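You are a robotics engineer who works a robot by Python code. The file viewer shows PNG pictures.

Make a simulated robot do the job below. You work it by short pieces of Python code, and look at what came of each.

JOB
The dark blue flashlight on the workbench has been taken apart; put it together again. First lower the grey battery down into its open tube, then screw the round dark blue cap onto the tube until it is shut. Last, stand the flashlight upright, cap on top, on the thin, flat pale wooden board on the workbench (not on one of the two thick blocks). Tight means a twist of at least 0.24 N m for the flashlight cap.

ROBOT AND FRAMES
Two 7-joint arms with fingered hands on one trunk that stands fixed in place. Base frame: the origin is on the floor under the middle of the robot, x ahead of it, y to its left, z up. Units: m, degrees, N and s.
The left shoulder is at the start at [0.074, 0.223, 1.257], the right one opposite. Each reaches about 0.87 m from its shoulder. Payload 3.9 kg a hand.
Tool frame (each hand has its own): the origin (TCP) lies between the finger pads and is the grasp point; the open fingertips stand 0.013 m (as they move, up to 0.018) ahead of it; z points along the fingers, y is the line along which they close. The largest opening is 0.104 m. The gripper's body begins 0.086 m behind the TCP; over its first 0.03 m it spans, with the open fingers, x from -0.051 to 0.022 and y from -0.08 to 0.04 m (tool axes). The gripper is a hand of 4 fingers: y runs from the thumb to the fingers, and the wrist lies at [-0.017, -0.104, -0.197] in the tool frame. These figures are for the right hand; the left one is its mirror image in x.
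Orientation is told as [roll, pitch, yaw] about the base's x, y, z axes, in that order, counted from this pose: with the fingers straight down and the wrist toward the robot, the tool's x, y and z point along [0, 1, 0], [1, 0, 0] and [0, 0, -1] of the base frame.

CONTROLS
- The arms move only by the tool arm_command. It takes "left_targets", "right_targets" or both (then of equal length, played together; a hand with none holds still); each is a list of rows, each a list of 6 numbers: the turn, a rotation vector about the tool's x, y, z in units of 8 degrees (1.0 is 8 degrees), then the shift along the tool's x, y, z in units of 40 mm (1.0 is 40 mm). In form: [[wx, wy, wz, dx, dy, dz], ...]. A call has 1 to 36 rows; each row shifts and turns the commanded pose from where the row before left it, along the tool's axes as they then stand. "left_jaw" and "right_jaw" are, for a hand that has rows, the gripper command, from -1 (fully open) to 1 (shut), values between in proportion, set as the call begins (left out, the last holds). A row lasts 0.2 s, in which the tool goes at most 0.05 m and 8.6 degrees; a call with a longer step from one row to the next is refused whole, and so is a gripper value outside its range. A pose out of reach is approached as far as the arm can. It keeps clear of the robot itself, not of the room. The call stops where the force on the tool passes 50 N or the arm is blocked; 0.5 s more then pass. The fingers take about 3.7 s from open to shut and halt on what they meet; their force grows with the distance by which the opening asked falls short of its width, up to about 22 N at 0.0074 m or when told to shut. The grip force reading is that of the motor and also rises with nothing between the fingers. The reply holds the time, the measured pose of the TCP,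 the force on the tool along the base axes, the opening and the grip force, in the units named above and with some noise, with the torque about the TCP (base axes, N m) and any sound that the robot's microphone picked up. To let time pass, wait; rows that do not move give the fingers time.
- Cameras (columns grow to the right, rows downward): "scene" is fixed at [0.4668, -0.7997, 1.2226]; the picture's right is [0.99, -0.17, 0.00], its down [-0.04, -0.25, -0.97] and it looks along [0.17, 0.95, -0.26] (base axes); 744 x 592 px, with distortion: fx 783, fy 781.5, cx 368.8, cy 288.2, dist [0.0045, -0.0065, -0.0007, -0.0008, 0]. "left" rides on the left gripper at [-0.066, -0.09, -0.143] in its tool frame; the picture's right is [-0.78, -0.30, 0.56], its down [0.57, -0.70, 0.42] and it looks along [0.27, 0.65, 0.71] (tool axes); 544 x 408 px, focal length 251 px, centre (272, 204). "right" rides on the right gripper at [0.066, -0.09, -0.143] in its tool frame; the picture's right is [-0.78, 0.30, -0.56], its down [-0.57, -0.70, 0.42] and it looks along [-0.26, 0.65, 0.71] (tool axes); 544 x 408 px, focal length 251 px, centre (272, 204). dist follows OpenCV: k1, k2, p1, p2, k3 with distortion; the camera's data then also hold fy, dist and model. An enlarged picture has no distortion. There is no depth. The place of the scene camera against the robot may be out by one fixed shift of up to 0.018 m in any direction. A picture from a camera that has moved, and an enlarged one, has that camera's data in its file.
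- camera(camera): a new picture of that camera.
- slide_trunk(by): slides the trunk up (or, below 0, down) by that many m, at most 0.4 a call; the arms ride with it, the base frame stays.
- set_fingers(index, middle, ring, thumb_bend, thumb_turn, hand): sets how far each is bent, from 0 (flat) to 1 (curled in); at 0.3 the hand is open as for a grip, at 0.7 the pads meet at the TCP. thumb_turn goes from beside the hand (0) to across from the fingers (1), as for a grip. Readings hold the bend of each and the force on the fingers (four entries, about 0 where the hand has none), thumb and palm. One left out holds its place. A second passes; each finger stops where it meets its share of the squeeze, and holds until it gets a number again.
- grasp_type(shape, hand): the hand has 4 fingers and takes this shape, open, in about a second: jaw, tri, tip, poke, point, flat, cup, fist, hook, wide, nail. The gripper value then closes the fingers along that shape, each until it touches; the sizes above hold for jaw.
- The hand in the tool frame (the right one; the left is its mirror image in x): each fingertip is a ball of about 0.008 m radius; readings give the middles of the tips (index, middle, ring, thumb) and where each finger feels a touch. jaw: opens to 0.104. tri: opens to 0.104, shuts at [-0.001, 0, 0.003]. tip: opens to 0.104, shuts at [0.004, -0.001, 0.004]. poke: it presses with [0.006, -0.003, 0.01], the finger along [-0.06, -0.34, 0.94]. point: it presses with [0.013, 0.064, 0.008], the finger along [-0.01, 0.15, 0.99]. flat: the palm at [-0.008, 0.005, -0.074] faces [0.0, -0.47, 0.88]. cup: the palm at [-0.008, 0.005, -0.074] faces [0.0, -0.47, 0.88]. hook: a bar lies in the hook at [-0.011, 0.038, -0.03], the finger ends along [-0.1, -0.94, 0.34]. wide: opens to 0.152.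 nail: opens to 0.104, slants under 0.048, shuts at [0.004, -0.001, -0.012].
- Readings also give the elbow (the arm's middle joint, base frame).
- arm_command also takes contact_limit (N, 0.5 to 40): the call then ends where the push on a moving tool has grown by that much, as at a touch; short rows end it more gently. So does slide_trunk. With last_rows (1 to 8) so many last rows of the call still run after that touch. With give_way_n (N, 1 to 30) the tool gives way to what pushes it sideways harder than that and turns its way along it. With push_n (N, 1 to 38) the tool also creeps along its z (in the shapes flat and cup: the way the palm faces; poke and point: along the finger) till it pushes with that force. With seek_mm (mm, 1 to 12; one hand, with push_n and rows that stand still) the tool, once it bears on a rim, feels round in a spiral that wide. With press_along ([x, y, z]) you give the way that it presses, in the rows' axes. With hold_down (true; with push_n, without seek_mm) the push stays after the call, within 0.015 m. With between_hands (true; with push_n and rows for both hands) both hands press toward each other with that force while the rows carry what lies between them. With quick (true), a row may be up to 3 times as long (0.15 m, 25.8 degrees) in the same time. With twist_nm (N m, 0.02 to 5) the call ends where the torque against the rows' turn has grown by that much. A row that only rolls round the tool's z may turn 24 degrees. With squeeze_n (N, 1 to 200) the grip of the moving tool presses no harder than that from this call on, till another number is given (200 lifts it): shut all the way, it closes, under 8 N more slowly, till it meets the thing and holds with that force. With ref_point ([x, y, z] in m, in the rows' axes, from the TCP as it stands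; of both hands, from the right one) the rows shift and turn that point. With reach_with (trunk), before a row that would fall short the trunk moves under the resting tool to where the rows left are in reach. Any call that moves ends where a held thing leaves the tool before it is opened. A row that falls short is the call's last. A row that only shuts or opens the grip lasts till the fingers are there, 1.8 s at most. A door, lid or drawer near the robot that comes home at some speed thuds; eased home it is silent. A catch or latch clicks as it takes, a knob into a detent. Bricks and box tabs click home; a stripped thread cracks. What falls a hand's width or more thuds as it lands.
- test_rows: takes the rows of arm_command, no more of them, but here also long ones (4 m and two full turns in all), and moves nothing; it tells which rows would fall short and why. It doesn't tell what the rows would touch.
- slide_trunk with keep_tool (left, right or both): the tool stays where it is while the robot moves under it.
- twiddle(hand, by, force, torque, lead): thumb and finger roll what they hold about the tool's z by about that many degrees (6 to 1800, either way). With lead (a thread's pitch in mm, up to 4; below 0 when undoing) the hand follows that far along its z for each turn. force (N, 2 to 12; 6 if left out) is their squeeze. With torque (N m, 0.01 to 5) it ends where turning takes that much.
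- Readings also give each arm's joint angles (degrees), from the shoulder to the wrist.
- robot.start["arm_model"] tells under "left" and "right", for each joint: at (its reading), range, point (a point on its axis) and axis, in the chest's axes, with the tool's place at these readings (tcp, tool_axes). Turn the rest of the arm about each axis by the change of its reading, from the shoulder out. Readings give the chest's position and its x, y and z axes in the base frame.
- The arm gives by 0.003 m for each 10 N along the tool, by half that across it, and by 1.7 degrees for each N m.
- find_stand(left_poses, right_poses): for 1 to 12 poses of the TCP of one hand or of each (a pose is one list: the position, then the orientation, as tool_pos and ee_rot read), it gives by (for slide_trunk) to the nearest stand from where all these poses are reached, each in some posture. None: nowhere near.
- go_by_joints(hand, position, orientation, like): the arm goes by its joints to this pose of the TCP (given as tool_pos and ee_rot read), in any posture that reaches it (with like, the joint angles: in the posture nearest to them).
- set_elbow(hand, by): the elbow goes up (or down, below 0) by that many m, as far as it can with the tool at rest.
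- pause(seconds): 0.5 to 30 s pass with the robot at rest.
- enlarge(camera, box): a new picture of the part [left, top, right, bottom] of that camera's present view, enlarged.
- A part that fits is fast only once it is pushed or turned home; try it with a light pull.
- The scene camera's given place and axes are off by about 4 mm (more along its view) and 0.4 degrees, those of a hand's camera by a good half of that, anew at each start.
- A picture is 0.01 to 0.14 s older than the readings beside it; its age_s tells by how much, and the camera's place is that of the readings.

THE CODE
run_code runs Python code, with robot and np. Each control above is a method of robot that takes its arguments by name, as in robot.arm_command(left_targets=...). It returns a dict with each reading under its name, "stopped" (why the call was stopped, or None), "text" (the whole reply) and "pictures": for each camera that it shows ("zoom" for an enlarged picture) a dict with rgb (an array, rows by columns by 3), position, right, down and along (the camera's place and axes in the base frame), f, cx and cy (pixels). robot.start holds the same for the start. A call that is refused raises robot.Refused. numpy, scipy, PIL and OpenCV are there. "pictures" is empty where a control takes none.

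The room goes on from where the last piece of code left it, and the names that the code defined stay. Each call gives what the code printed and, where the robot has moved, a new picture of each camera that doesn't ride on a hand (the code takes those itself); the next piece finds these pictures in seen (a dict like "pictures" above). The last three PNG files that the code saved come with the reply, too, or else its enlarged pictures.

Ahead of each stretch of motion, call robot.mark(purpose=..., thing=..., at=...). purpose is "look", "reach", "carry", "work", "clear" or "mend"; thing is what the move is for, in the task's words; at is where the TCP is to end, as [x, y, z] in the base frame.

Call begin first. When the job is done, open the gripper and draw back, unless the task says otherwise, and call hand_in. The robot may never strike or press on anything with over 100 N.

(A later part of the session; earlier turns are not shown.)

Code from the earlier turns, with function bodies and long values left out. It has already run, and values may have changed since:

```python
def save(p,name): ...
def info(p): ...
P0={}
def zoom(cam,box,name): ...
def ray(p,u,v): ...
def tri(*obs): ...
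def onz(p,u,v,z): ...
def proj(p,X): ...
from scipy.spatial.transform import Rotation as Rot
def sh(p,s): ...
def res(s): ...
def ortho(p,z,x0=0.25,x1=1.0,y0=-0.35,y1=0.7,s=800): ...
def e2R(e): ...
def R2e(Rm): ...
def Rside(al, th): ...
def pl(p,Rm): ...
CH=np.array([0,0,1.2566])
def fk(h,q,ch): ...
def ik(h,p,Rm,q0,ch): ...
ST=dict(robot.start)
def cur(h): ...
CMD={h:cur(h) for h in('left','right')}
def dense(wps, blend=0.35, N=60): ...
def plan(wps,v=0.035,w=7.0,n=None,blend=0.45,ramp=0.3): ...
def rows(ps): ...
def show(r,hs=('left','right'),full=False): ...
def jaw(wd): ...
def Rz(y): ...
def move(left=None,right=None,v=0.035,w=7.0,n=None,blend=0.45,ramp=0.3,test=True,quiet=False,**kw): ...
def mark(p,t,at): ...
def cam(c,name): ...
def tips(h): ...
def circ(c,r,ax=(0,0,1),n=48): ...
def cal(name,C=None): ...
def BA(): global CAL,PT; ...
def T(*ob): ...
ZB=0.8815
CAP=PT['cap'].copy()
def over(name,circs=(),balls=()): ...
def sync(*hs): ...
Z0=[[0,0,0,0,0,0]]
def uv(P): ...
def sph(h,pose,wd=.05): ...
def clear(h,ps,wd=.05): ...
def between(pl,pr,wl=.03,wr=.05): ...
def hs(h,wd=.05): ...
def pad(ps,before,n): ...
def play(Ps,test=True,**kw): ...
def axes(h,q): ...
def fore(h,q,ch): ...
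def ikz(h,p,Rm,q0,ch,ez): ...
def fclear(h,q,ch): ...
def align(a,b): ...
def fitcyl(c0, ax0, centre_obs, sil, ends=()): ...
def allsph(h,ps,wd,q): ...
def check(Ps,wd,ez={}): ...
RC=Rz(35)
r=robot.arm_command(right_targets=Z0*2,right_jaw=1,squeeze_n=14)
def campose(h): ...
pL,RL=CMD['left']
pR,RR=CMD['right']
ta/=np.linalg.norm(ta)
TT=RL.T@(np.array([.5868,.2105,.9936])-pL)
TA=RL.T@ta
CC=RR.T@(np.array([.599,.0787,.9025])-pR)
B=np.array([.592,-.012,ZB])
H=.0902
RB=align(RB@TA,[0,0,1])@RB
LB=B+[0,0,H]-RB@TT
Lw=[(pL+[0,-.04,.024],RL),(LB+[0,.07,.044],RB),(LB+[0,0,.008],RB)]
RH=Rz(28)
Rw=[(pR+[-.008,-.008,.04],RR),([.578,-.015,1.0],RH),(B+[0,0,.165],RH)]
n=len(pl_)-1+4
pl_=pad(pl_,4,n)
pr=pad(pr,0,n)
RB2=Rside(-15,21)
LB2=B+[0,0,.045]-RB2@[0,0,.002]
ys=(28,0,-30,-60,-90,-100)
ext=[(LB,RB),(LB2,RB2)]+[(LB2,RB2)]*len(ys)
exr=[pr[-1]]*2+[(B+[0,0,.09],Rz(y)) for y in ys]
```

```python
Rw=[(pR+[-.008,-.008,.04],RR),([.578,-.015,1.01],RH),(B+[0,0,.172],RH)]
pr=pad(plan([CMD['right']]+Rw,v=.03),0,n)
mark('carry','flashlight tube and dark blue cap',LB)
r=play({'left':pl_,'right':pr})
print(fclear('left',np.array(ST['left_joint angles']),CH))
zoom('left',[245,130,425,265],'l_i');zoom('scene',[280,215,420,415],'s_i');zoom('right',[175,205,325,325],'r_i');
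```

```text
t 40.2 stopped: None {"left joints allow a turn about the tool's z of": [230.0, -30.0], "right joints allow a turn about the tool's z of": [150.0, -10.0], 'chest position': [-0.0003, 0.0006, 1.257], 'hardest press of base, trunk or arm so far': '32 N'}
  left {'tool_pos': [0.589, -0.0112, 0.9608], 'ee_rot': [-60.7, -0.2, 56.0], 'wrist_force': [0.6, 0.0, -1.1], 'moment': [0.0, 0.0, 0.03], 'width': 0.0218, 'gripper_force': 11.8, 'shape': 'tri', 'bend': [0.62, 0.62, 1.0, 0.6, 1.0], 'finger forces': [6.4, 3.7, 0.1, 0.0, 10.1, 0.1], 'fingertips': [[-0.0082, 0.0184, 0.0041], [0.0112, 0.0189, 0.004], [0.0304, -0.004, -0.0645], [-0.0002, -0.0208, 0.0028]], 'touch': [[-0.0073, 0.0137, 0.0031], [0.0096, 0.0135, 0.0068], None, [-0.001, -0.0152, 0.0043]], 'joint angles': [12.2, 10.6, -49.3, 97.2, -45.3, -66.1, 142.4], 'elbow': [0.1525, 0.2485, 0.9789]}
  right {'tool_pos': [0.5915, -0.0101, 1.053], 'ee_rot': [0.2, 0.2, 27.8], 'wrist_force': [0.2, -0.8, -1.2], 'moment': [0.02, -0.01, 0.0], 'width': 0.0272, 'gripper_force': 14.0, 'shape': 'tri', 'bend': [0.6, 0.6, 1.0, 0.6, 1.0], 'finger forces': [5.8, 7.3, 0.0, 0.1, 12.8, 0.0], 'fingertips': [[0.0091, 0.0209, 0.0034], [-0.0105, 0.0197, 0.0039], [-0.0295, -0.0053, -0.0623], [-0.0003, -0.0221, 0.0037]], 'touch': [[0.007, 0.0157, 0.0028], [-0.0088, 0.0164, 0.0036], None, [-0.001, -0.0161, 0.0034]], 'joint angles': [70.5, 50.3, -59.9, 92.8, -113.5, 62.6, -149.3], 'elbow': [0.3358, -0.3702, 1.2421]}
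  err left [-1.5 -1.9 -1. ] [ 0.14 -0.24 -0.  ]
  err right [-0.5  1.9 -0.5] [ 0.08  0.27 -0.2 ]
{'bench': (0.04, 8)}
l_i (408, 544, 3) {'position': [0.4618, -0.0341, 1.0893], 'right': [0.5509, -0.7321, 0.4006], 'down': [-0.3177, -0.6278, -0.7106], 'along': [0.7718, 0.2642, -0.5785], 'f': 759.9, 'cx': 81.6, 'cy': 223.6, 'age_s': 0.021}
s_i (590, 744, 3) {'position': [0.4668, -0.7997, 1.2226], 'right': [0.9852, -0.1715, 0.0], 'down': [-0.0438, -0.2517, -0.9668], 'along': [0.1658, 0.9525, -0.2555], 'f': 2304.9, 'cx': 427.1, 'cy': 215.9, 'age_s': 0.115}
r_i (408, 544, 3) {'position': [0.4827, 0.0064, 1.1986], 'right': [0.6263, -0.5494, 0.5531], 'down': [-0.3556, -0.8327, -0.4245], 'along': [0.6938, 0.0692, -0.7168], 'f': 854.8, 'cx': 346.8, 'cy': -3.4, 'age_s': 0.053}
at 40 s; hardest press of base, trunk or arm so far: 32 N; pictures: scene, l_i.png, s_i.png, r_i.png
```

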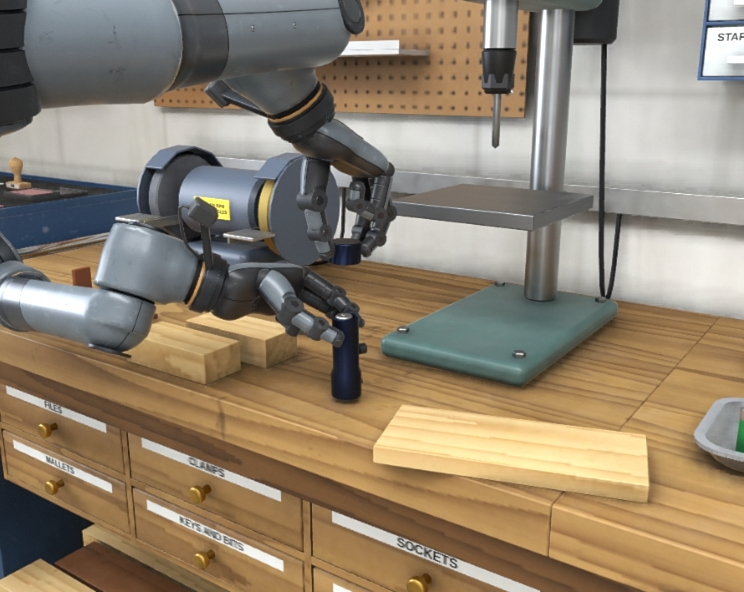

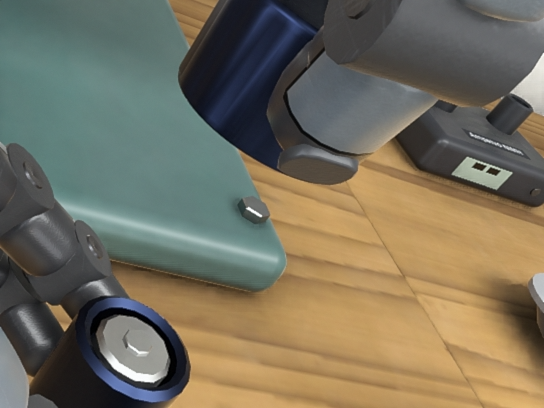

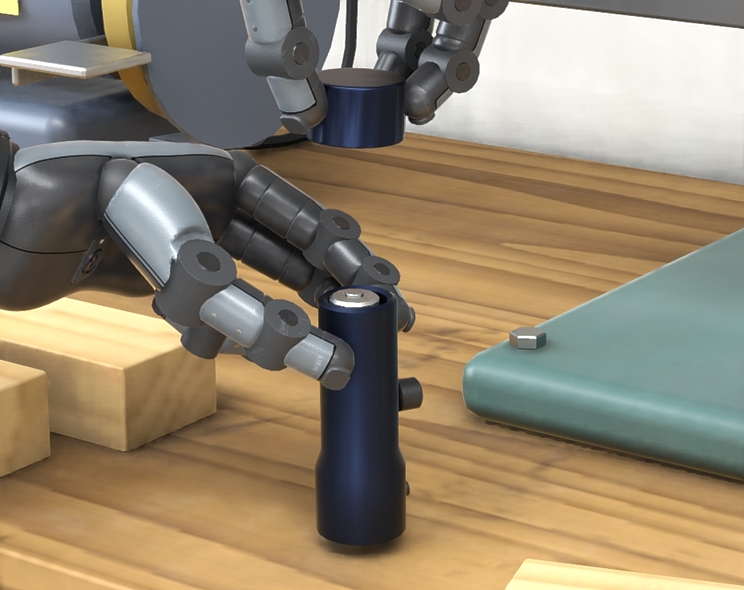

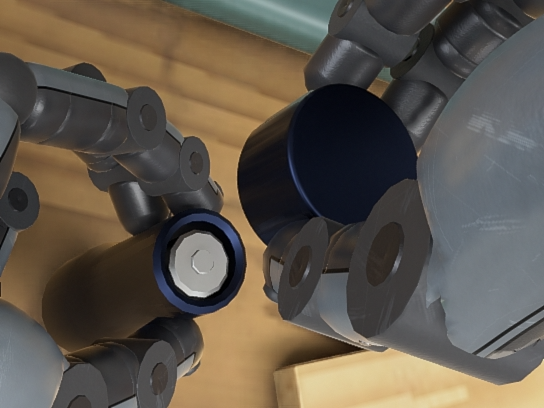

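```python
sync('left');pL,RL=CMD['left']
ps=[(pL-[0,0,s],RL) for s in(0,.0025,.0045,.006,.007,.008,.009,.010,.011,.012)]
r=play({'left':ps},contact_limit=2.5)
zoom('scene',[290,290,410,415],'s_j');zoom('right',[165,225,285,315],'r_j');zoom('left',[245,190,345,270],'l_j');
```

```text
t 42.1 stopped: stopped in row 7 (left hand): the force on the tool changed by as much as was asked; the commanded pose now lies on the row's line, as far along as the tool got {"left joints allow a turn about the tool's z of": [240.0, -30.0], 'chest position': [-0.0007, 0.0006, 1.257], 'hardest press of base, trunk or arm so far': '32 N', 'stopped in row 7 (left hand)': "the force on the tool changed by as much as was asked; the commanded pose now lies on the row's line, as far along as the tool got"}
  left {'tool_pos': [0.5896, -0.0107, 0.9555], 'ee_rot': [-60.6, -0.3, 55.9], 'wrist_force': [-0.1, 0.6, -0.4], 'moment': [-0.03, 0.0, -0.01], 'width': 0.0218, 'gripper_force': 12.1, 'shape': 'tri', 'bend': [0.62, 0.62, 1.0, 0.61, 1.0], 'finger forces': [7.1, 3.3, 0.1, 0.0, 10.3, 0.1], 'fingertips': [[-0.0078, 0.0184, 0.0048], [0.0111, 0.0191, 0.0029], [0.0304, -0.004, -0.0645], [-0.0011, -0.0216, 0.0033]], 'touch': [[-0.0066, 0.0128, 0.0028], [0.0101, 0.0131, 0.0052], None, [-0.0019, -0.015, 0.0043]], 'joint angles': [11.8, 10.8, -49.4, 96.5, -45.9, -65.2, 143.3], 'elbow': [0.1503, 0.2528, 0.9786]}
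  err left [0.6 0.5 6.7] [ 0.14  0.03 -0.1 ]
s_j (590, 744, 3) {'position': [0.4668, -0.7997, 1.2226], 'right': [0.9852, -0.1715, 0.0], 'down': [-0.0438, -0.2517, -0.9668], 'along': [0.1658, 0.9525, -0.2555], 'f': 3688.7, 'cx': 460.5, 'cy': -8.8, 'age_s': 0.119}
r_j (408, 544, 3) {'position': [0.4824, 0.0063, 1.1987], 'right': [0.6261, -0.5495, 0.5533], 'down': [-0.3555, -0.8326, -0.4246], 'along': [0.694, 0.0692, -0.7167], 'f': 1139.8, 'cx': 485.1, 'cy': -95.2, 'age_s': 0.023}
l_j (408, 544, 3) {'position': [0.4619, -0.0339, 1.0821], 'right': [0.5517, -0.7309, 0.4016], 'down': [-0.3168, -0.6291, -0.7099], 'along': [0.7715, 0.2644, -0.5787], 'f': 1282.3, 'cx': 154.7, 'cy': 71.4, 'age_s': 0.026}
at 42 s; hardest press of base, trunk or arm so far: 32 N; pictures: scene, s_j.png, r_j.png, l_j.png
```

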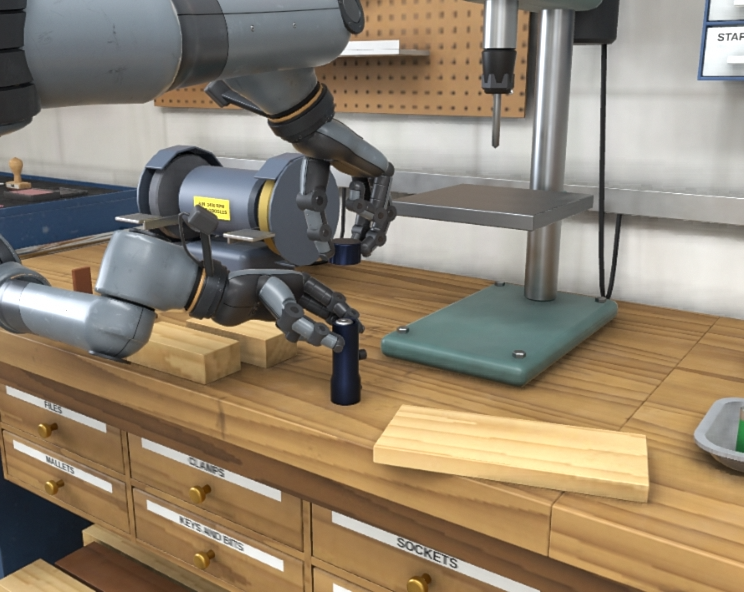

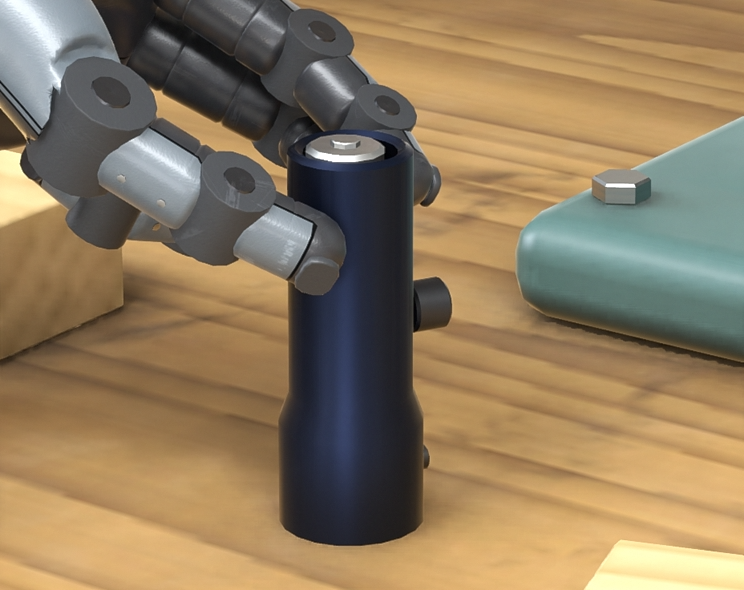

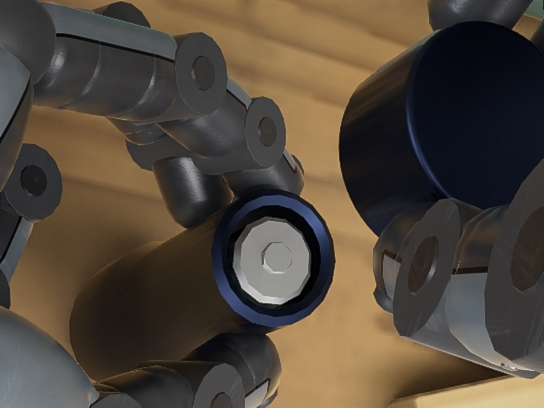

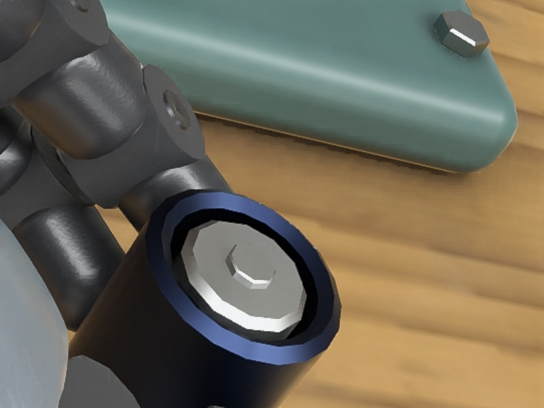

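```python
tc,ta=fitcyl(B+[0,0,H],[0,0],[('s_j',350,150),('l_j',243,276),('r_j',274,257)],[('s_j',280,510,.017),('s_j',424,510,.017),('r_j',160,240,.0145),('l_j',70,358,.0145)])
RB2=Rside(-16,21);LB2=np.array([tc[0],tc[1],tc[2]-H+.0455])-RB2@[0,0,.002]
CMD['left']=campose('left');print(CMD['left'][0],LB2)
mark('reach','flashlight tube, lower hold for screwing',LB2)
r=robot.arm_command(left_targets=Z0,left_jaw=jaw(.044));show(r,())
r=move(left=[(LB2,RB2)],v=.012,w=5)
print(fclear('left',np.array(ST['left_joint angles']),CH),campose('left')[0])
zoom('scene',[290,290,410,415],'s_j');zoom('right',[165,225,285,315],'r_j');zoom('left',[235,150,375,255],'l_j');
for nm in('l_j','s_j','r_j'): over(nm,[circ(tc,.013)])
```

```text
[ 0.5917 -0.0133  0.9708] [ 0.26 -1.11] res [ 0.3  0.1  0.4 -0.2  0.4 -0.1  0.6 -0.3  0.3 -0.2 -0.4  1.1 -1.7]
[ 0.58859412 -0.01077998  0.9543539 ] [ 0.58989464 -0.01280989  0.92680085]
t 43.5 stopped: None {"left joints allow a turn about the tool's z of": [240.0, -30.0], 'chest position': [-0.0005, 0.0005, 1.257], 'hardest press of base, trunk or arm so far': '32 N'}
t 45.1 stopped: None {"left joints allow a turn about the tool's z of": [360.0, -10.0], 'chest position': [-0.0005, 0.0007, 1.257], 'hardest press of base, trunk or arm so far': '32 N'}
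  left {'tool_pos': [0.5915, -0.0123, 0.9261], 'ee_rot': [-69.5, -0.1, 74.3], 'wrist_force': [0.0, 0.1, 0.0], 'moment': [0.02, 0.0, 0.0], 'width': 0.0436, 'gripper_force': 0.1, 'shape': 'tri', 'bend': [0.53, 0.53, 0.95, 0.54, 1.0], 'finger forces': [0.1, 0.0, 0.0, 0.1, 0.0, 0.1], 'fingertips': [[-0.0094, 0.0303, 0.0037], [0.0109, 0.0306, 0.0042], [0.0303, -0.0065, -0.0536], [0.0005, -0.0304, 0.0026]], 'joint angles': [13.6, 0.6, -50.8, 77.4, -63.8, -75.2, 168.3], 'elbow': [0.1578, 0.1988, 0.9816]}
  err left [ 1.6  0.5 -0.7] [-0.04 -0.51  0.3 ] n 6
{'bench': (0.057, 8)} [ 0.5911061  -0.01306791  0.92643777]
s_j (590, 744, 3) {'position': [0.4668, -0.7997, 1.2226], 'right': [0.9852, -0.1715, 0.0], 'down': [-0.0438, -0.2517, -0.9668], 'along': [0.1658, 0.9525, -0.2555], 'f': 3688.7, 'cx': 460.5, 'cy': -8.8, 'age_s': 0.058}
r_j (408, 544, 3) {'position': [0.4825, 0.0065, 1.1987], 'right': [0.6261, -0.5493, 0.5534], 'down': [-0.3555, -0.8327, -0.4245], 'along': [0.694, 0.0692, -0.7166], 'f': 1139.8, 'cx': 485.1, 'cy': -95.2, 'age_s': 0.03}
l_j (408, 544, 3) {'position': [0.4601, -0.0691, 1.0387], 'right': [0.6826, -0.5024, 0.5307], 'down': [-0.0021, -0.7275, -0.6862], 'along': [0.7308, 0.4673, -0.4976], 'f': 977.0, 'cx': 143.8, 'cy': 209.8, 'age_s': 0.032}
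at 45 s; hardest press of base, trunk or arm so far: 32 N; pictures: scene, l_j.png, s_j.png, r_j.png
```

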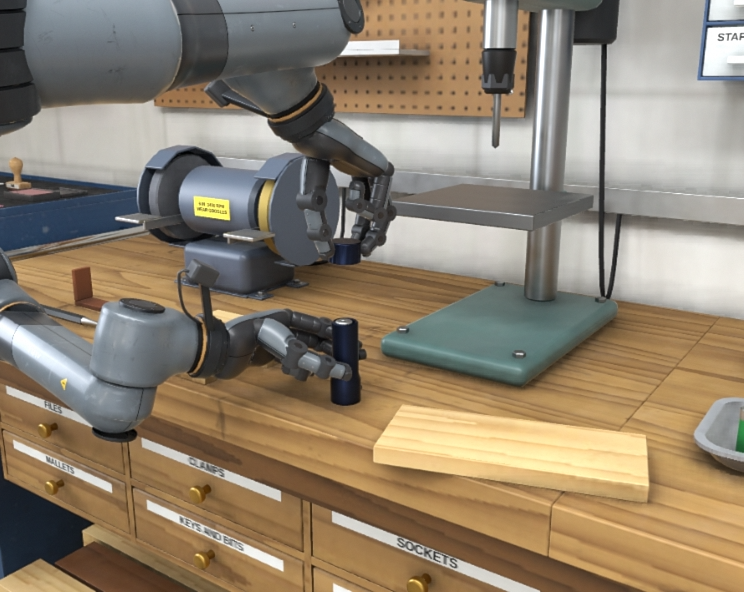

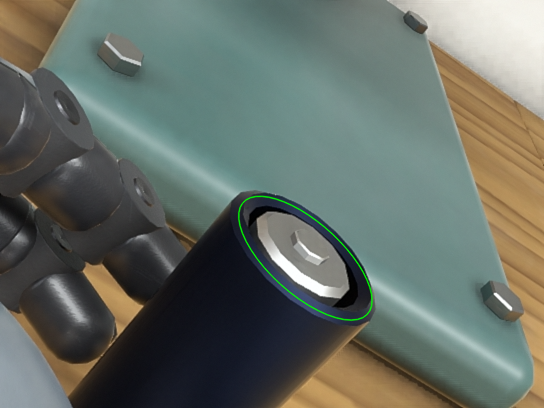

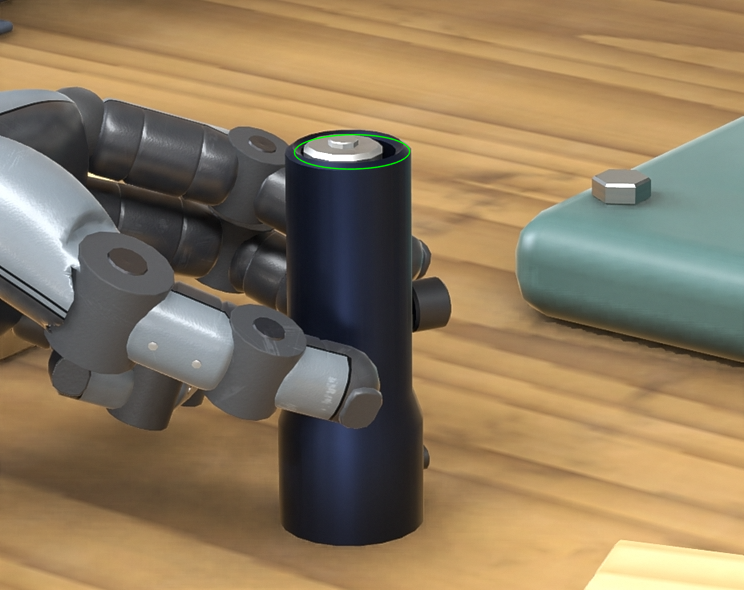

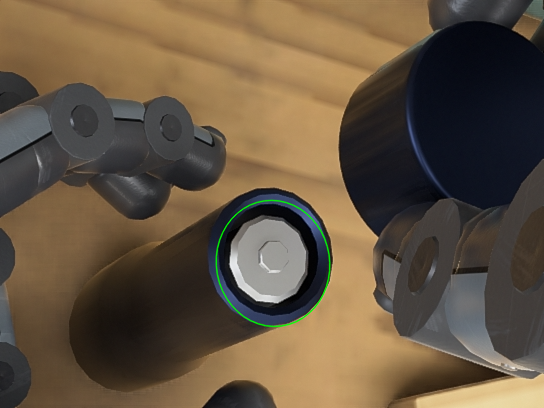

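```python
sync('left');pL,RL=CMD['left'];hd=np.array([np.cos(np.radians(-16)),np.sin(np.radians(-16)),0])
r=play({'left':[(pL,RL),(pL-hd*.002,RL),(pL-hd*.002,RL),(pL-hd*.002,RL)]},left_jaw=1,squeeze_n=200)
zoom('scene',[280,215,420,415],'s_j');zoom('right',[165,215,315,327],'r_j');zoom('left',[245,105,445,255],'l_j');
```

```text
t 46.2 stopped: None {"left joints allow a turn about the tool's z of": [360.0, -10.0], 'chest position': [-0.0006, 0.0006, 1.257], 'hardest press of base, trunk or arm so far': '32 N'}
  left {'tool_pos': [0.5889, -0.012, 0.9256], 'ee_rot': [-69.4, -0.1, 74.1], 'wrist_force': [-0.7, 0.3, -0.1], 'mean force': [-0.09, 0.27, -0.09], 'moment': [-0.02, 0.03, -0.03], 'width': 0.0242, 'gripper_force': 19.5, 'shape': 'tri', 'bend': [0.6, 0.6, 0.95, 0.61, 1.0], 'finger forces': [1.4, 0.5, 0.2, 0.1, 1.8, 0.0], 'fingertips': [[-0.0089, 0.0212, 0.0035], [0.011, 0.0211, 0.0037], [0.0303, -0.0065, -0.0536], [-0.0001, -0.0226, 0.0033]], 'touch': [[-0.0081, 0.0141, 0.0039], [0.0111, 0.014, 0.0049], None, [0.0012, -0.0157, 0.0014]], 'joint angles': [13.3, 0.7, -50.9, 77.8, -63.9, -75.3, 168.1], 'elbow': [0.1561, 0.1979, 0.9798]}
  err left [-0.7 -0.3 -0.5] [ 0.03  0.1  -0.2 ]
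s_j (590, 744, 3) {'position': [0.4668, -0.7997, 1.2226], 'right': [0.9852, -0.1715, 0.0], 'down': [-0.0438, -0.2517, -0.9668], 'along': [0.1658, 0.9525, -0.2555], 'f': 2304.9, 'cx': 427.1, 'cy': 215.9, 'age_s': 0.107}
r_j (408, 544, 3) {'position': [0.4825, 0.0064, 1.1987], 'right': [0.6261, -0.5494, 0.5533], 'down': [-0.3555, -0.8327, -0.4246], 'along': [0.694, 0.0692, -0.7167], 'f': 911.8, 'cx': 388.1, 'cy': -39.0, 'age_s': 0.045}
l_j (408, 544, 3) {'position': [0.4572, -0.0679, 1.0392], 'right': [0.6814, -0.5055, 0.5294], 'down': [-0.0035, -0.7254, -0.6884], 'along': [0.732, 0.4672, -0.496], 'f': 683.9, 'cx': 73.4, 'cy': 269.3, 'age_s': 0.047}
at 46 s; hardest press of base, trunk or arm so far: 32 N; pictures: scene, s_j.png, r_j.png, l_j.png
```

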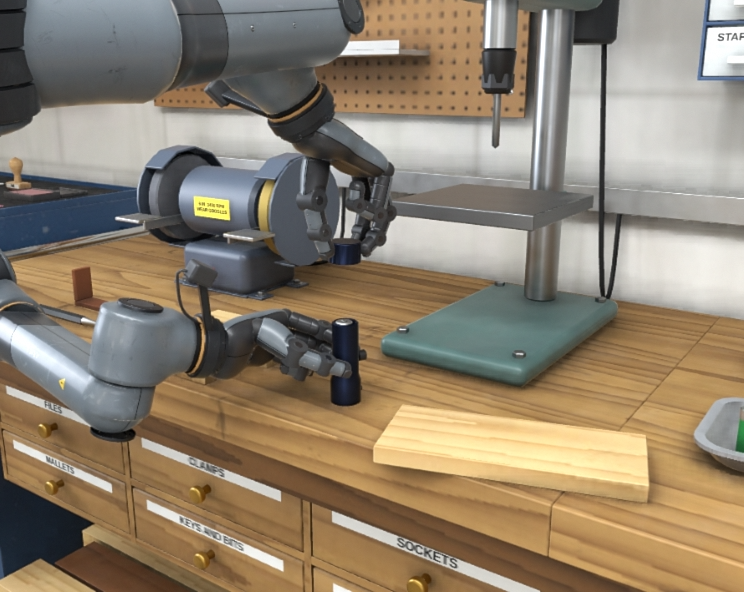

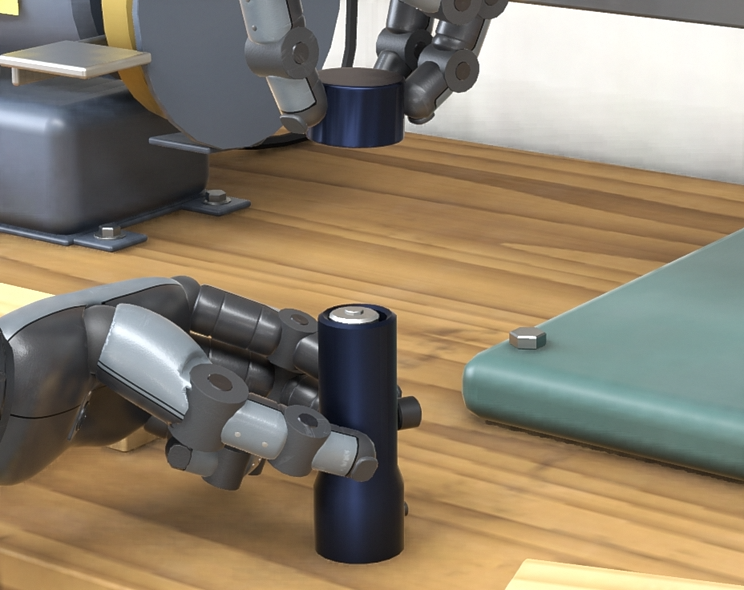

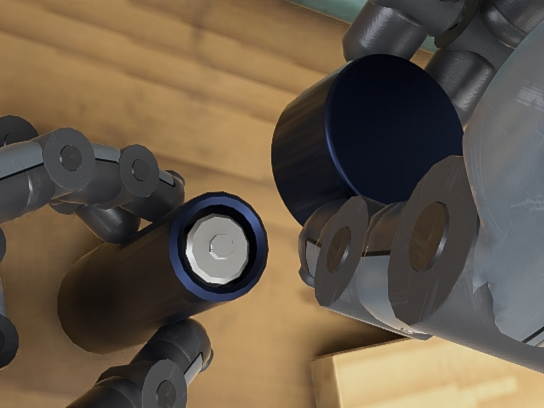

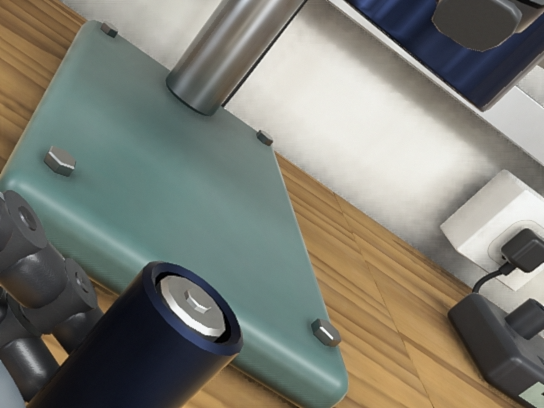

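```python
t_=T(('s_j',357,317),('r_j',219,247),('l_j',192,307));c_=T(('s_j',358,78),('r_j',395,131));print(t_,c_,campose('right')[0])
CMD['right']=campose('right');pR,RR=CMD['right'];d=t_[0]+[0,0,.021+.007]-c_[0];print(d)
mark('carry','dark blue cap onto the tube',pR+d-[0,0,.015])
r=move(right=[(pR+d,RR)],v=.018);show(r,('left',))
zoom('scene',[295,275,395,365],'s_j');zoom('right',[195,205,335,310],'r_j');zoom('left',[275,140,405,238],'l_j');
```

```text
(array([ 0.5912, -0.0134,  0.9705]), [0.0003, 0.0004, 0.0002]) (array([ 0.5931, -0.0083,  1.0574]), [0.0003, 0.0003]) [ 0.59248628 -0.01033524  1.05542422]
[-0.0019 -0.0051 -0.0589]
t 47.5 stopped: None {"right joints allow a turn about the tool's z of": [150.0, -10.0], 'chest position': [-0.0005, 0.0005, 1.257], 'hardest press of base, trunk or arm so far': '32 N'}
  right {'tool_pos': [0.5908, -0.0133, 0.9938], 'ee_rot': [0.2, 0.2, 27.8], 'wrist_force': [0.0, -0.4, 0.1], 'moment': [0.0, 0.04, 0.01], 'width': 0.0269, 'gripper_force': 14.2, 'shape': 'tri', 'bend': [0.6, 0.6, 1.0, 0.6, 1.0], 'finger forces': [5.5, 8.0, 0.0, 0.1, 13.0, 0.1], 'fingertips': [[0.0091, 0.0209, 0.0034], [-0.0105, 0.0197, 0.0039], [-0.0297, -0.0032, -0.065], [-0.001, -0.0227, 0.0027]], 'touch': [[0.007, 0.0164, 0.0025], [-0.0079, 0.0156, 0.0038], None, [-0.0027, -0.017, 0.0031]], 'joint angles': [66.0, 49.1, -63.1, 92.0, -118.1, 57.1, -148.3], 'elbow': [0.33, -0.3724, 1.2179]}
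  err right [ 0.2  2.1 -2.7] [-0.01  0.14  0.29] n 5
t 47.5 stopped: None {"right joints allow a turn about the tool's z of": [150.0, -10.0], 'chest position': [-0.0005, 0.0005, 1.257], 'hardest press of base, trunk or arm so far': '32 N'}
  left {'tool_pos': [0.589, -0.0122, 0.9255], 'ee_rot': [-69.4, -0.1, 74.1], 'wrist_force': [-0.4, 0.6, 0.1], 'moment': [0.01, 0.03, 0.01], 'width': 0.0233, 'gripper_force': 22.2, 'shape': 'tri', 'bend': [0.61, 0.61, 1.0, 0.61, 1.0], 'finger forces': [10.4, 10.2, 0.0, 0.0, 20.6, 0.0], 'fingertips': [[-0.0095, 0.0204, 0.0038], [0.0109, 0.0201, 0.0029], [0.0303, -0.0049, -0.0635], [0.0016, -0.0188, 0.0022]], 'touch': [[-0.0082, 0.0154, 0.0031], [0.011, 0.0151, 0.0045], None, [0.0003, -0.0145, 0.0021]], 'joint angles': [13.3, 0.7, -50.9, 77.7, -63.9, -75.3, 168.1], 'elbow': [0.1561, 0.1979, 0.9798]}
s_j (590, 744, 3) {'position': [0.4668, -0.7997, 1.2226], 'right': [0.9852, -0.1715, 0.0], 'down': [-0.0438, -0.2517, -0.9668], 'along': [0.1658, 0.9525, -0.2555], 'f': 5124.5, 'cx': 527.5, 'cy': 86.3, 'age_s': 0.055}
r_j (408, 544, 3) {'position': [0.4822, 0.0019, 1.1384], 'right': [0.6277, -0.55, 0.5509], 'down': [-0.3568, -0.8322, -0.4244], 'along': [0.6919, 0.0699, -0.7186], 'f': 977.0, 'cx': 299.2, 'cy': -3.9, 'age_s': 0.026}
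l_j (408, 544, 3) {'position': [0.4573, -0.0681, 1.0392], 'right': [0.6816, -0.5057, 0.5289], 'down': [-0.0038, -0.7252, -0.6886], 'along': [0.7318, 0.4673, -0.4962], 'f': 1046.7, 'cx': -11.1, 'cy': 266.4, 'age_s': 0.028}
at 48 s; hardest press of base, trunk or arm so far: 32 N; pictures: scene, s_j.png, r_j.png, l_j.png
```

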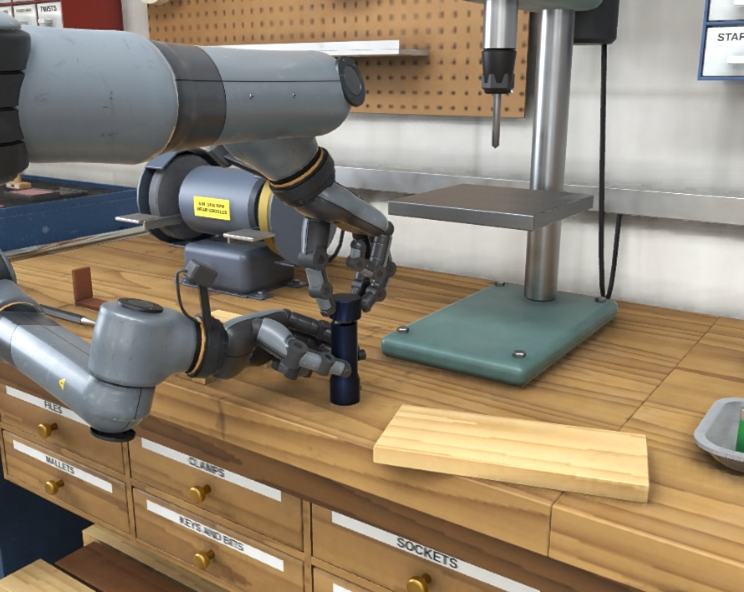

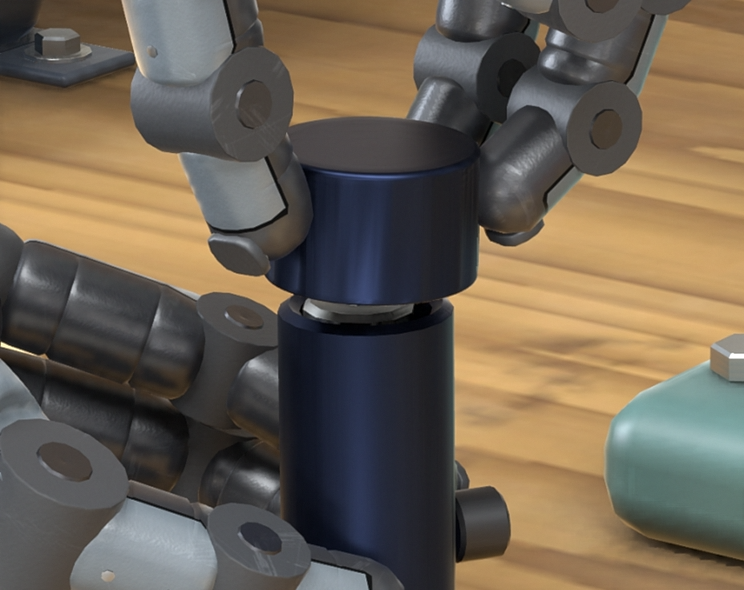

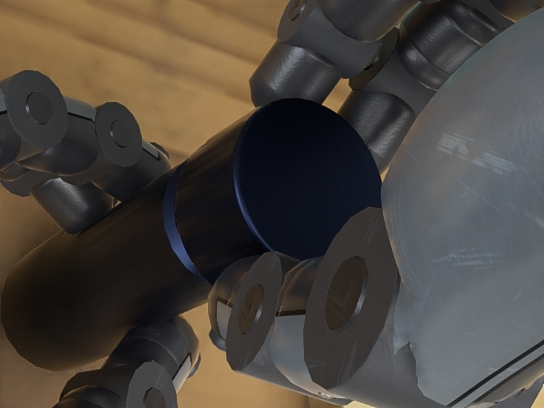

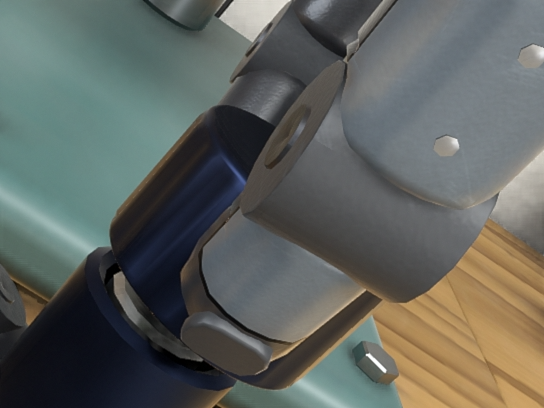

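```python
def lateral(n,pts,c):
    out=[]
    for u,v in pts:
        o_,d=ray(cal(n),u,v);nn=np.cross(d,[0,0,1.]);nn/=np.linalg.norm(nn);s=((c-o_)[:2]@d[:2])/(d[:2]@d[:2])
        out.append((round(float((o_-c)@nn)*1000,1),round(float(o_[2]+d[2]*s),4)))
    print(n,'dir',nn.round(2),out)
c=np.array([.591,-.0134,.97])
lateral('s_j',[(268,272),(479,270),(479,170)],c);lateral('s_j',[(279,320),(454,320),(281,500),(455,480)],c)
lateral('l_j',[(113,225),(200,115),(295,384),(380,303)],c);lateral('l_j',[(88,260),(0,372),(232,392),(215,408)],c)
lateral('r_j',[(186,160),(262,104)],c);lateral('r_j',[(170,172),(65,233),(172,316),(205,300)],c)
```

```text
s_j dir [ 0.99 -0.16  0.  ] [(-16.8, 0.9773), (17.4, 0.9773), (17.4, 0.9941)]
s_j dir [ 0.99 -0.16  0.  ] [(-15.1, 0.9692), (13.3, 0.9688), (-15.2, 0.9383), (13.3, 0.9413)]
l_j dir [ 0.25 -0.97  0.  ] [(-15.9, 0.977), (-16.3, 0.9979), (18.5, 0.9777), (18.5, 0.9946)]
l_j dir [ 0.28 -0.96  0.  ] [(-15.4, 0.97), (-14.8, 0.9443), (13.3, 0.9696), (13.2, 0.9658)]
r_j dir [ 0. -1.  0.] [(-15.8, 0.9687), (-16.7, 0.9998)]
r_j dir [-0.25 -0.97  0.  ] [(-15.5, 0.9611), (-17.2, 0.9052), (12.3, 0.9345), (11.9, 0.9503)]
at 48 s; hardest press of base, trunk or arm so far: 32 N; pictures: none, as the robot has not moved
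```

```python
AX=np.array([.5902,-.0126,.9705])
sync('right');pR,RR=CMD['right'];p1=pR+[-.0009,.0022,0]
ps=[(pR,RR),(p1-[0,0,.0005],RR)]+[(p1-[0,0,s],RR) for s in np.arange(.002,.0235,.0015)]
r=play({'right':ps},contact_limit=3);show(r,('left',));print(campose('right')[0])
zoom('scene',[295,275,395,365],'s_j');zoom('right',[195,205,335,310],'r_j');zoom('left',[275,140,405,238],'l_j');
```

```text
t 49.8 stopped: stopped in row 9 (right hand): the force on the tool changed by as much as was asked; the commanded pose now lies on the row's line, as far along as the tool got {"right joints allow a turn about the tool's z of": [150.0, -10.0], 'chest position': [-0.0007, 0.0005, 1.257], 'hardest press of base, trunk or arm so far': '32 N', 'stopped in row 9 (right hand)': "the force on the tool changed by as much as was asked; the commanded pose now lies on the row's line, as far along as the tool got"}
  right {'tool_pos': [0.5891, -0.012, 0.9883], 'ee_rot': [0.2, 0.2, 27.8], 'wrist_force': [0.3, -0.1, 1.3], 'moment': [0.02, -0.05, -0.01], 'width': 0.0266, 'gripper_force': 14.3, 'shape': 'tri', 'bend': [0.61, 0.61, 1.0, 0.6, 1.0], 'finger forces': [5.7, 7.7, 0.1, 0.0, 13.1, 0.0], 'fingertips': [[0.0091, 0.0209, 0.0034], [-0.0109, 0.0188, 0.004], [-0.0297, -0.0032, -0.065], [0.0005, -0.0232, 0.0027]], 'touch': [[0.0066, 0.0149, 0.0028], [-0.009, 0.0148, 0.0037], None, [0.0006, -0.0169, 0.003]], 'joint angles': [65.6, 48.7, -63.6, 92.0, -119.0, 56.6, -147.5], 'elbow': [0.3306, -0.3694, 1.2159]}
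  err right [-0.8 -0.9 17.5] [0. 0. 0.]
t 49.8 stopped: stopped in row 9 (right hand): the force on the tool changed by as much as was asked; the commanded pose now lies on the row's line, as far along as the tool got {"right joints allow a turn about the tool's z of": [150.0, -10.0], 'chest position': [-0.0007, 0.0005, 1.257], 'hardest press of base, trunk or arm so far': '32 N', 'stopped in row 9 (right hand)': "the force on the tool changed by as much as was asked; the commanded pose now lies on the row's line, as far along as the tool got"}
  left {'tool_pos': [0.5888, -0.0122, 0.9256], 'ee_rot': [-69.4, -0.1, 74.1], 'wrist_force': [0.7, 0.2, -0.9], 'moment': [0.02, 0.01, -0.02], 'width': 0.0232, 'gripper_force': 22.2, 'shape': 'tri', 'bend': [0.61, 0.61, 1.0, 0.61, 1.0], 'finger forces': [10.4, 10.2, 0.1, 0.0, 20.2, 0.0], 'fingertips': [[-0.0095, 0.0204, 0.0038], [0.0109, 0.0201, 0.0029], [0.0303, -0.0049, -0.0635], [0.0016, -0.0188, 0.0022]], 'touch': [[-0.0079, 0.0145, 0.0029], [0.0103, 0.0155, 0.0022], None, [0.0007, -0.0138, 0.0015]], 'joint angles': [13.3, 0.7, -50.9, 77.7, -63.9, -75.3, 168.1], 'elbow': [0.1561, 0.1979, 0.9798]}
[ 0.58934735 -0.01204501  0.98794915]
s_j (590, 744, 3) {'position': [0.4668, -0.7997, 1.2226], 'right': [0.9852, -0.1715, 0.0], 'down': [-0.0438, -0.2517, -0.9668], 'along': [0.1658, 0.9525, -0.2555], 'f': 5124.5, 'cx': 527.5, 'cy': 86.3, 'age_s': 0.112}
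r_j (408, 544, 3) {'position': [0.4792, 0.0047, 1.1311], 'right': [0.6249, -0.5504, 0.5537], 'down': [-0.3558, -0.832, -0.4256], 'along': [0.6949, 0.069, -0.7157], 'f': 977.0, 'cx': 299.2, 'cy': -3.9, 'age_s': 0.05}
l_j (408, 544, 3) {'position': [0.4572, -0.0681, 1.0392], 'right': [0.6815, -0.5057, 0.529], 'down': [-0.0038, -0.7252, -0.6885], 'along': [0.7319, 0.4672, -0.4961], 'f': 1046.7, 'cx': -11.1, 'cy': 266.4, 'age_s': 0.052}
at 50 s; hardest press of base, trunk or arm so far: 32 N; pictures: scene, s_j.png, r_j.png, l_j.png
```

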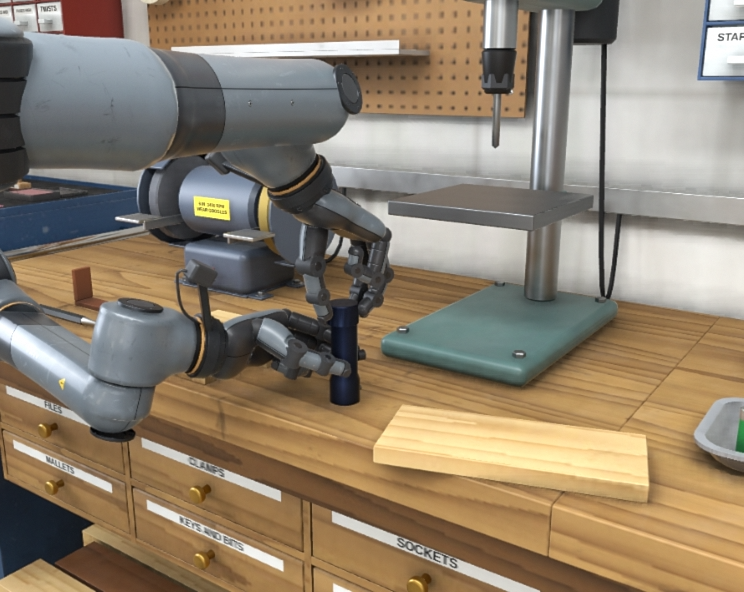

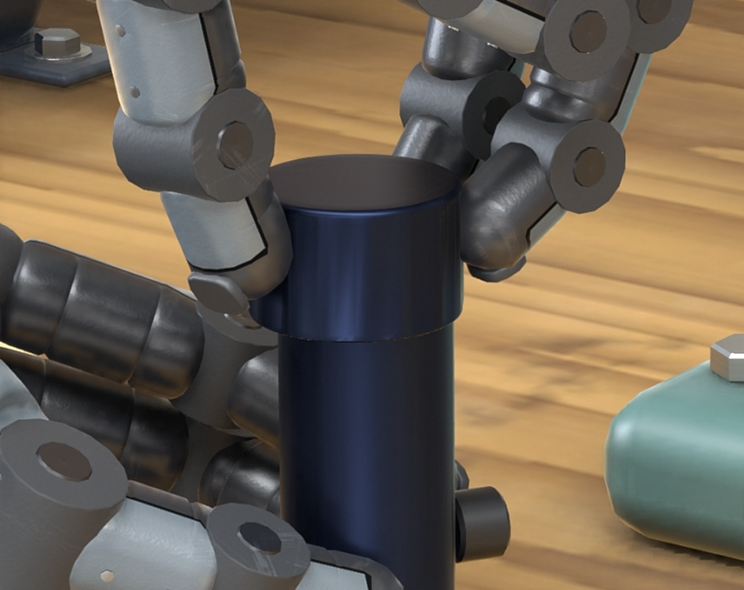

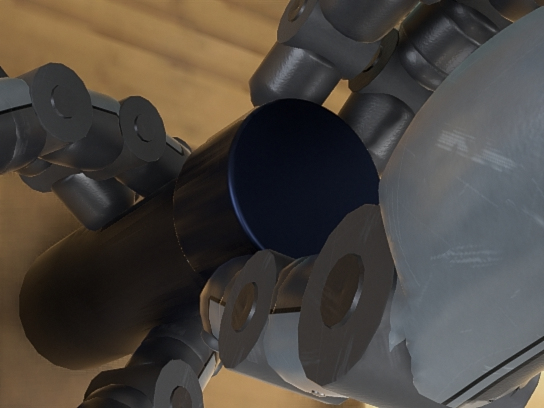

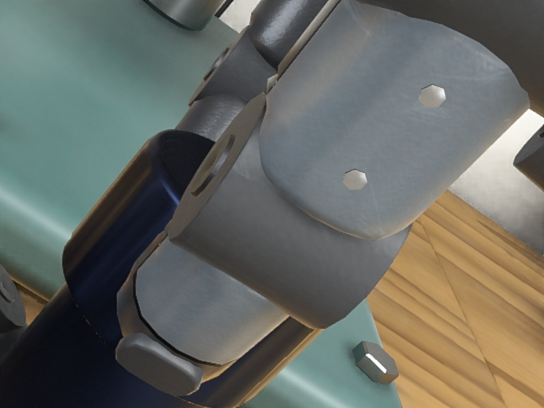

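```python
zoom('scene',[325,305,365,337],'s_k');zoom('left',[265,165,385,255],'l_k');zoom('right',[220,225,290,295],'r_k');
```

```text
s_k (590, 744, 3) {'position': [0.4668, -0.7997, 1.2226], 'right': [0.9852, -0.1715, 0.0], 'down': [-0.0438, -0.2517, -0.9668], 'along': [0.1658, 0.9525, -0.2555], 'f': 12020.4, 'cx': 736.8, 'cy': -209.2, 'age_s': 0.112}
l_k (408, 544, 3) {'position': [0.4572, -0.0681, 1.0392], 'right': [0.6815, -0.5057, 0.529], 'down': [-0.0038, -0.7252, -0.6885], 'along': [0.7319, 0.4672, -0.4961], 'f': 1139.8, 'cx': 31.7, 'cy': 176.8, 'age_s': 0.052}
r_k (408, 544, 3) {'position': [0.4792, 0.0047, 1.1311], 'right': [0.6249, -0.5504, 0.5537], 'down': [-0.3558, -0.832, -0.4256], 'along': [0.6949, 0.069, -0.7157], 'f': 1465.4, 'cx': 371.1, 'cy': -122.4, 'age_s': 0.05}
at 50 s; hardest press of base, trunk or arm so far: 32 N; pictures: s_k.png, l_k.png, r_k.png
```

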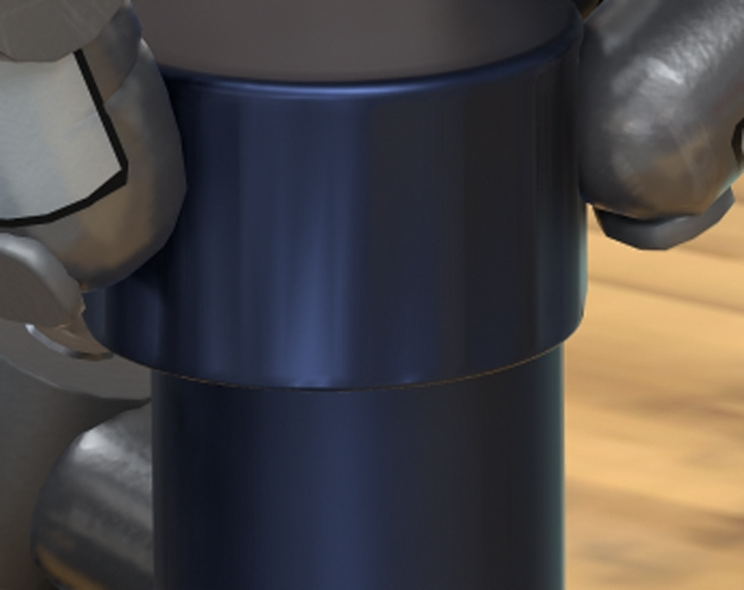

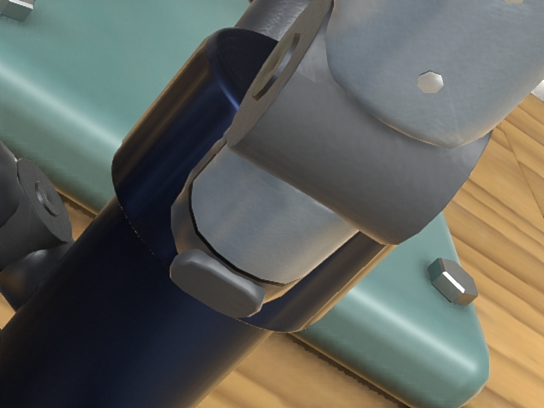

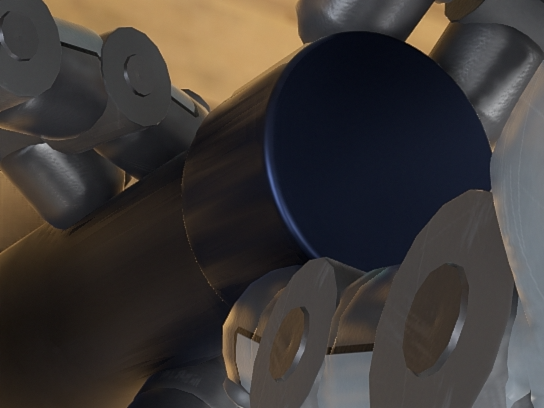

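```python
c=AX
lateral('s_k',[(83,305),(587,295),(583,60)],c);lateral('s_k',[(152,390),(564,360)],c)
lateral('l_k',[(114,155),(200,50),(308,326),(390,249)],c);lateral('l_k',[(112,200),(75,245),(268,337),(195,405)],c)
lateral('r_k',[(210,114),(300,50)],c);lateral('r_k',[(185,153),(130,185)],c)
```

```text
s_k dir [ 0.99 -0.16  0.  ] [(-19.1, 0.9715), (15.8, 0.9718), (15.6, 0.9887)]
s_k dir [ 0.99 -0.16  0.  ] [(-14.4, 0.9652), (14.2, 0.9671)]
l_k dir [ 0.27 -0.96  0.  ] [(-18.4, 0.9697), (-18.2, 0.9892), (16.5, 0.9699), (16.6, 0.9856)]
l_k dir [ 0.29 -0.96  0.  ] [(-14.6, 0.9638), (-14.6, 0.9543), (13.9, 0.9643), (13.5, 0.9481)]
r_k dir [ 0. -1.  0.] [(-18.0, 0.9627), (-18.5, 0.9873)]
r_k dir [-0.02 -1.    0.  ] [(-15.4, 0.9516), (-15.8, 0.934)]
at 50 s; hardest press of base, trunk or arm so far: 32 N; pictures: none, as the robot has not moved
```

```python
sync('right');pR,RR=CMD['right']
ps=[(pR+[s,0,0],RR) for s in(0,.0006,.0012,.0016,.0016,.0016,.0016,.0016)]
mark('work','dark blue cap onto the thread',pR+[.0016,0,-.008])
r=play({'right':ps},push_n=4);show(r,('left',));print(campose('right')[0])
zoom('scene',[295,275,395,365],'s_j');zoom('right',[195,205,335,310],'r_j');zoom('left',[265,165,385,255],'l_k');
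```

```text
t 51.3 stopped: None {"right joints allow a turn about the tool's z of": [150.0, -10.0], 'chest position': [0.0008, 0.0021, 1.2573], 'hardest press of base, trunk or arm so far': '32 N'}
  right {'tool_pos': [0.5904, -0.0132, 0.9868], 'ee_rot': [0.2, 0.1, 27.8], 'wrist_force': [-1.2, -0.3, 4.7], 'mean force': [-0.62, -0.37, 3.99], 'moment': [0.02, 0.0, 0.0], 'width': 0.0266, 'gripper_force': 14.6, 'shape': 'tri', 'bend': [0.61, 0.61, 1.0, 0.6, 1.0], 'finger forces': [5.5, 7.9, 0.1, 0.0, 13.8, 0.1], 'fingertips': [[0.0091, 0.0209, 0.0034], [-0.0109, 0.0188, 0.004], [-0.0297, -0.0032, -0.065], [0.0005, -0.0232, 0.0027]], 'touch': [[0.0077, 0.0161, 0.003], [-0.0088, 0.0155, 0.0037], None, [0.0006, -0.0168, 0.0031]], 'joint angles': [65.6, 48.6, -63.6, 91.8, -119.0, 56.4, -147.7], 'elbow': [0.3317, -0.3692, 1.2157]}
  err right [-0.3 -1.2 -1.5] [ 0.05 -0.09 -0.  ]
t 51.3 stopped: None {"right joints allow a turn about the tool's z of": [150.0, -10.0], 'chest position': [0.0008, 0.0021, 1.2573], 'hardest press of base, trunk or arm so far': '32 N'}
  left {'tool_pos': [0.5891, -0.012, 0.9254], 'ee_rot': [-69.4, -0.2, 74.1], 'wrist_force': [1.6, 0.9, -0.7], 'mean force': [1.44, 0.67, -0.2], 'moment': [0.0, 0.02, -0.02], 'width': 0.0229, 'gripper_force': 21.9, 'shape': 'tri', 'bend': [0.61, 0.61, 1.0, 0.61, 1.0], 'finger forces': [11.6, 10.0, 0.0, 0.0, 20.0, 0.1], 'fingertips': [[-0.0095, 0.0204, 0.0038], [0.0109, 0.0201, 0.0029], [0.03, -0.0046, -0.0646], [-0.0002, -0.0203, 0.0027]], 'touch': [[-0.0078, 0.0152, 0.0031], [0.0114, 0.0138, 0.0039], None, [0.0004, -0.0136, 0.0014]], 'joint angles': [13.4, 0.7, -50.9, 77.6, -63.9, -75.3, 168.1], 'elbow': [0.1541, 0.2023, 0.9791]}
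[ 0.59016807 -0.0114618   0.9872212 ]
s_j (590, 744, 3) {'position': [0.4668, -0.7997, 1.2226], 'right': [0.9852, -0.1715, 0.0], 'down': [-0.0438, -0.2517, -0.9668], 'along': [0.1658, 0.9525, -0.2555], 'f': 5124.5, 'cx': 527.5, 'cy': 86.3, 'age_s': 0.06}
r_j (408, 544, 3) {'position': [0.4801, 0.0047, 1.1305], 'right': [0.6261, -0.551, 0.5516], 'down': [-0.3547, -0.8313, -0.4277], 'along': [0.6943, 0.0721, -0.7161], 'f': 977.0, 'cx': 299.2, 'cy': -3.9, 'age_s': 0.031}
l_k (408, 544, 3) {'position': [0.4574, -0.068, 1.0389], 'right': [0.6815, -0.5064, 0.5285], 'down': [-0.0037, -0.7244, -0.6894], 'along': [0.7319, 0.4678, -0.4954], 'f': 1139.8, 'cx': 31.7, 'cy': 176.8, 'age_s': 0.033}
at 51 s; hardest press of base, trunk or arm so far: 32 N; pictures: scene, s_j.png, r_j.png, l_k.png
```

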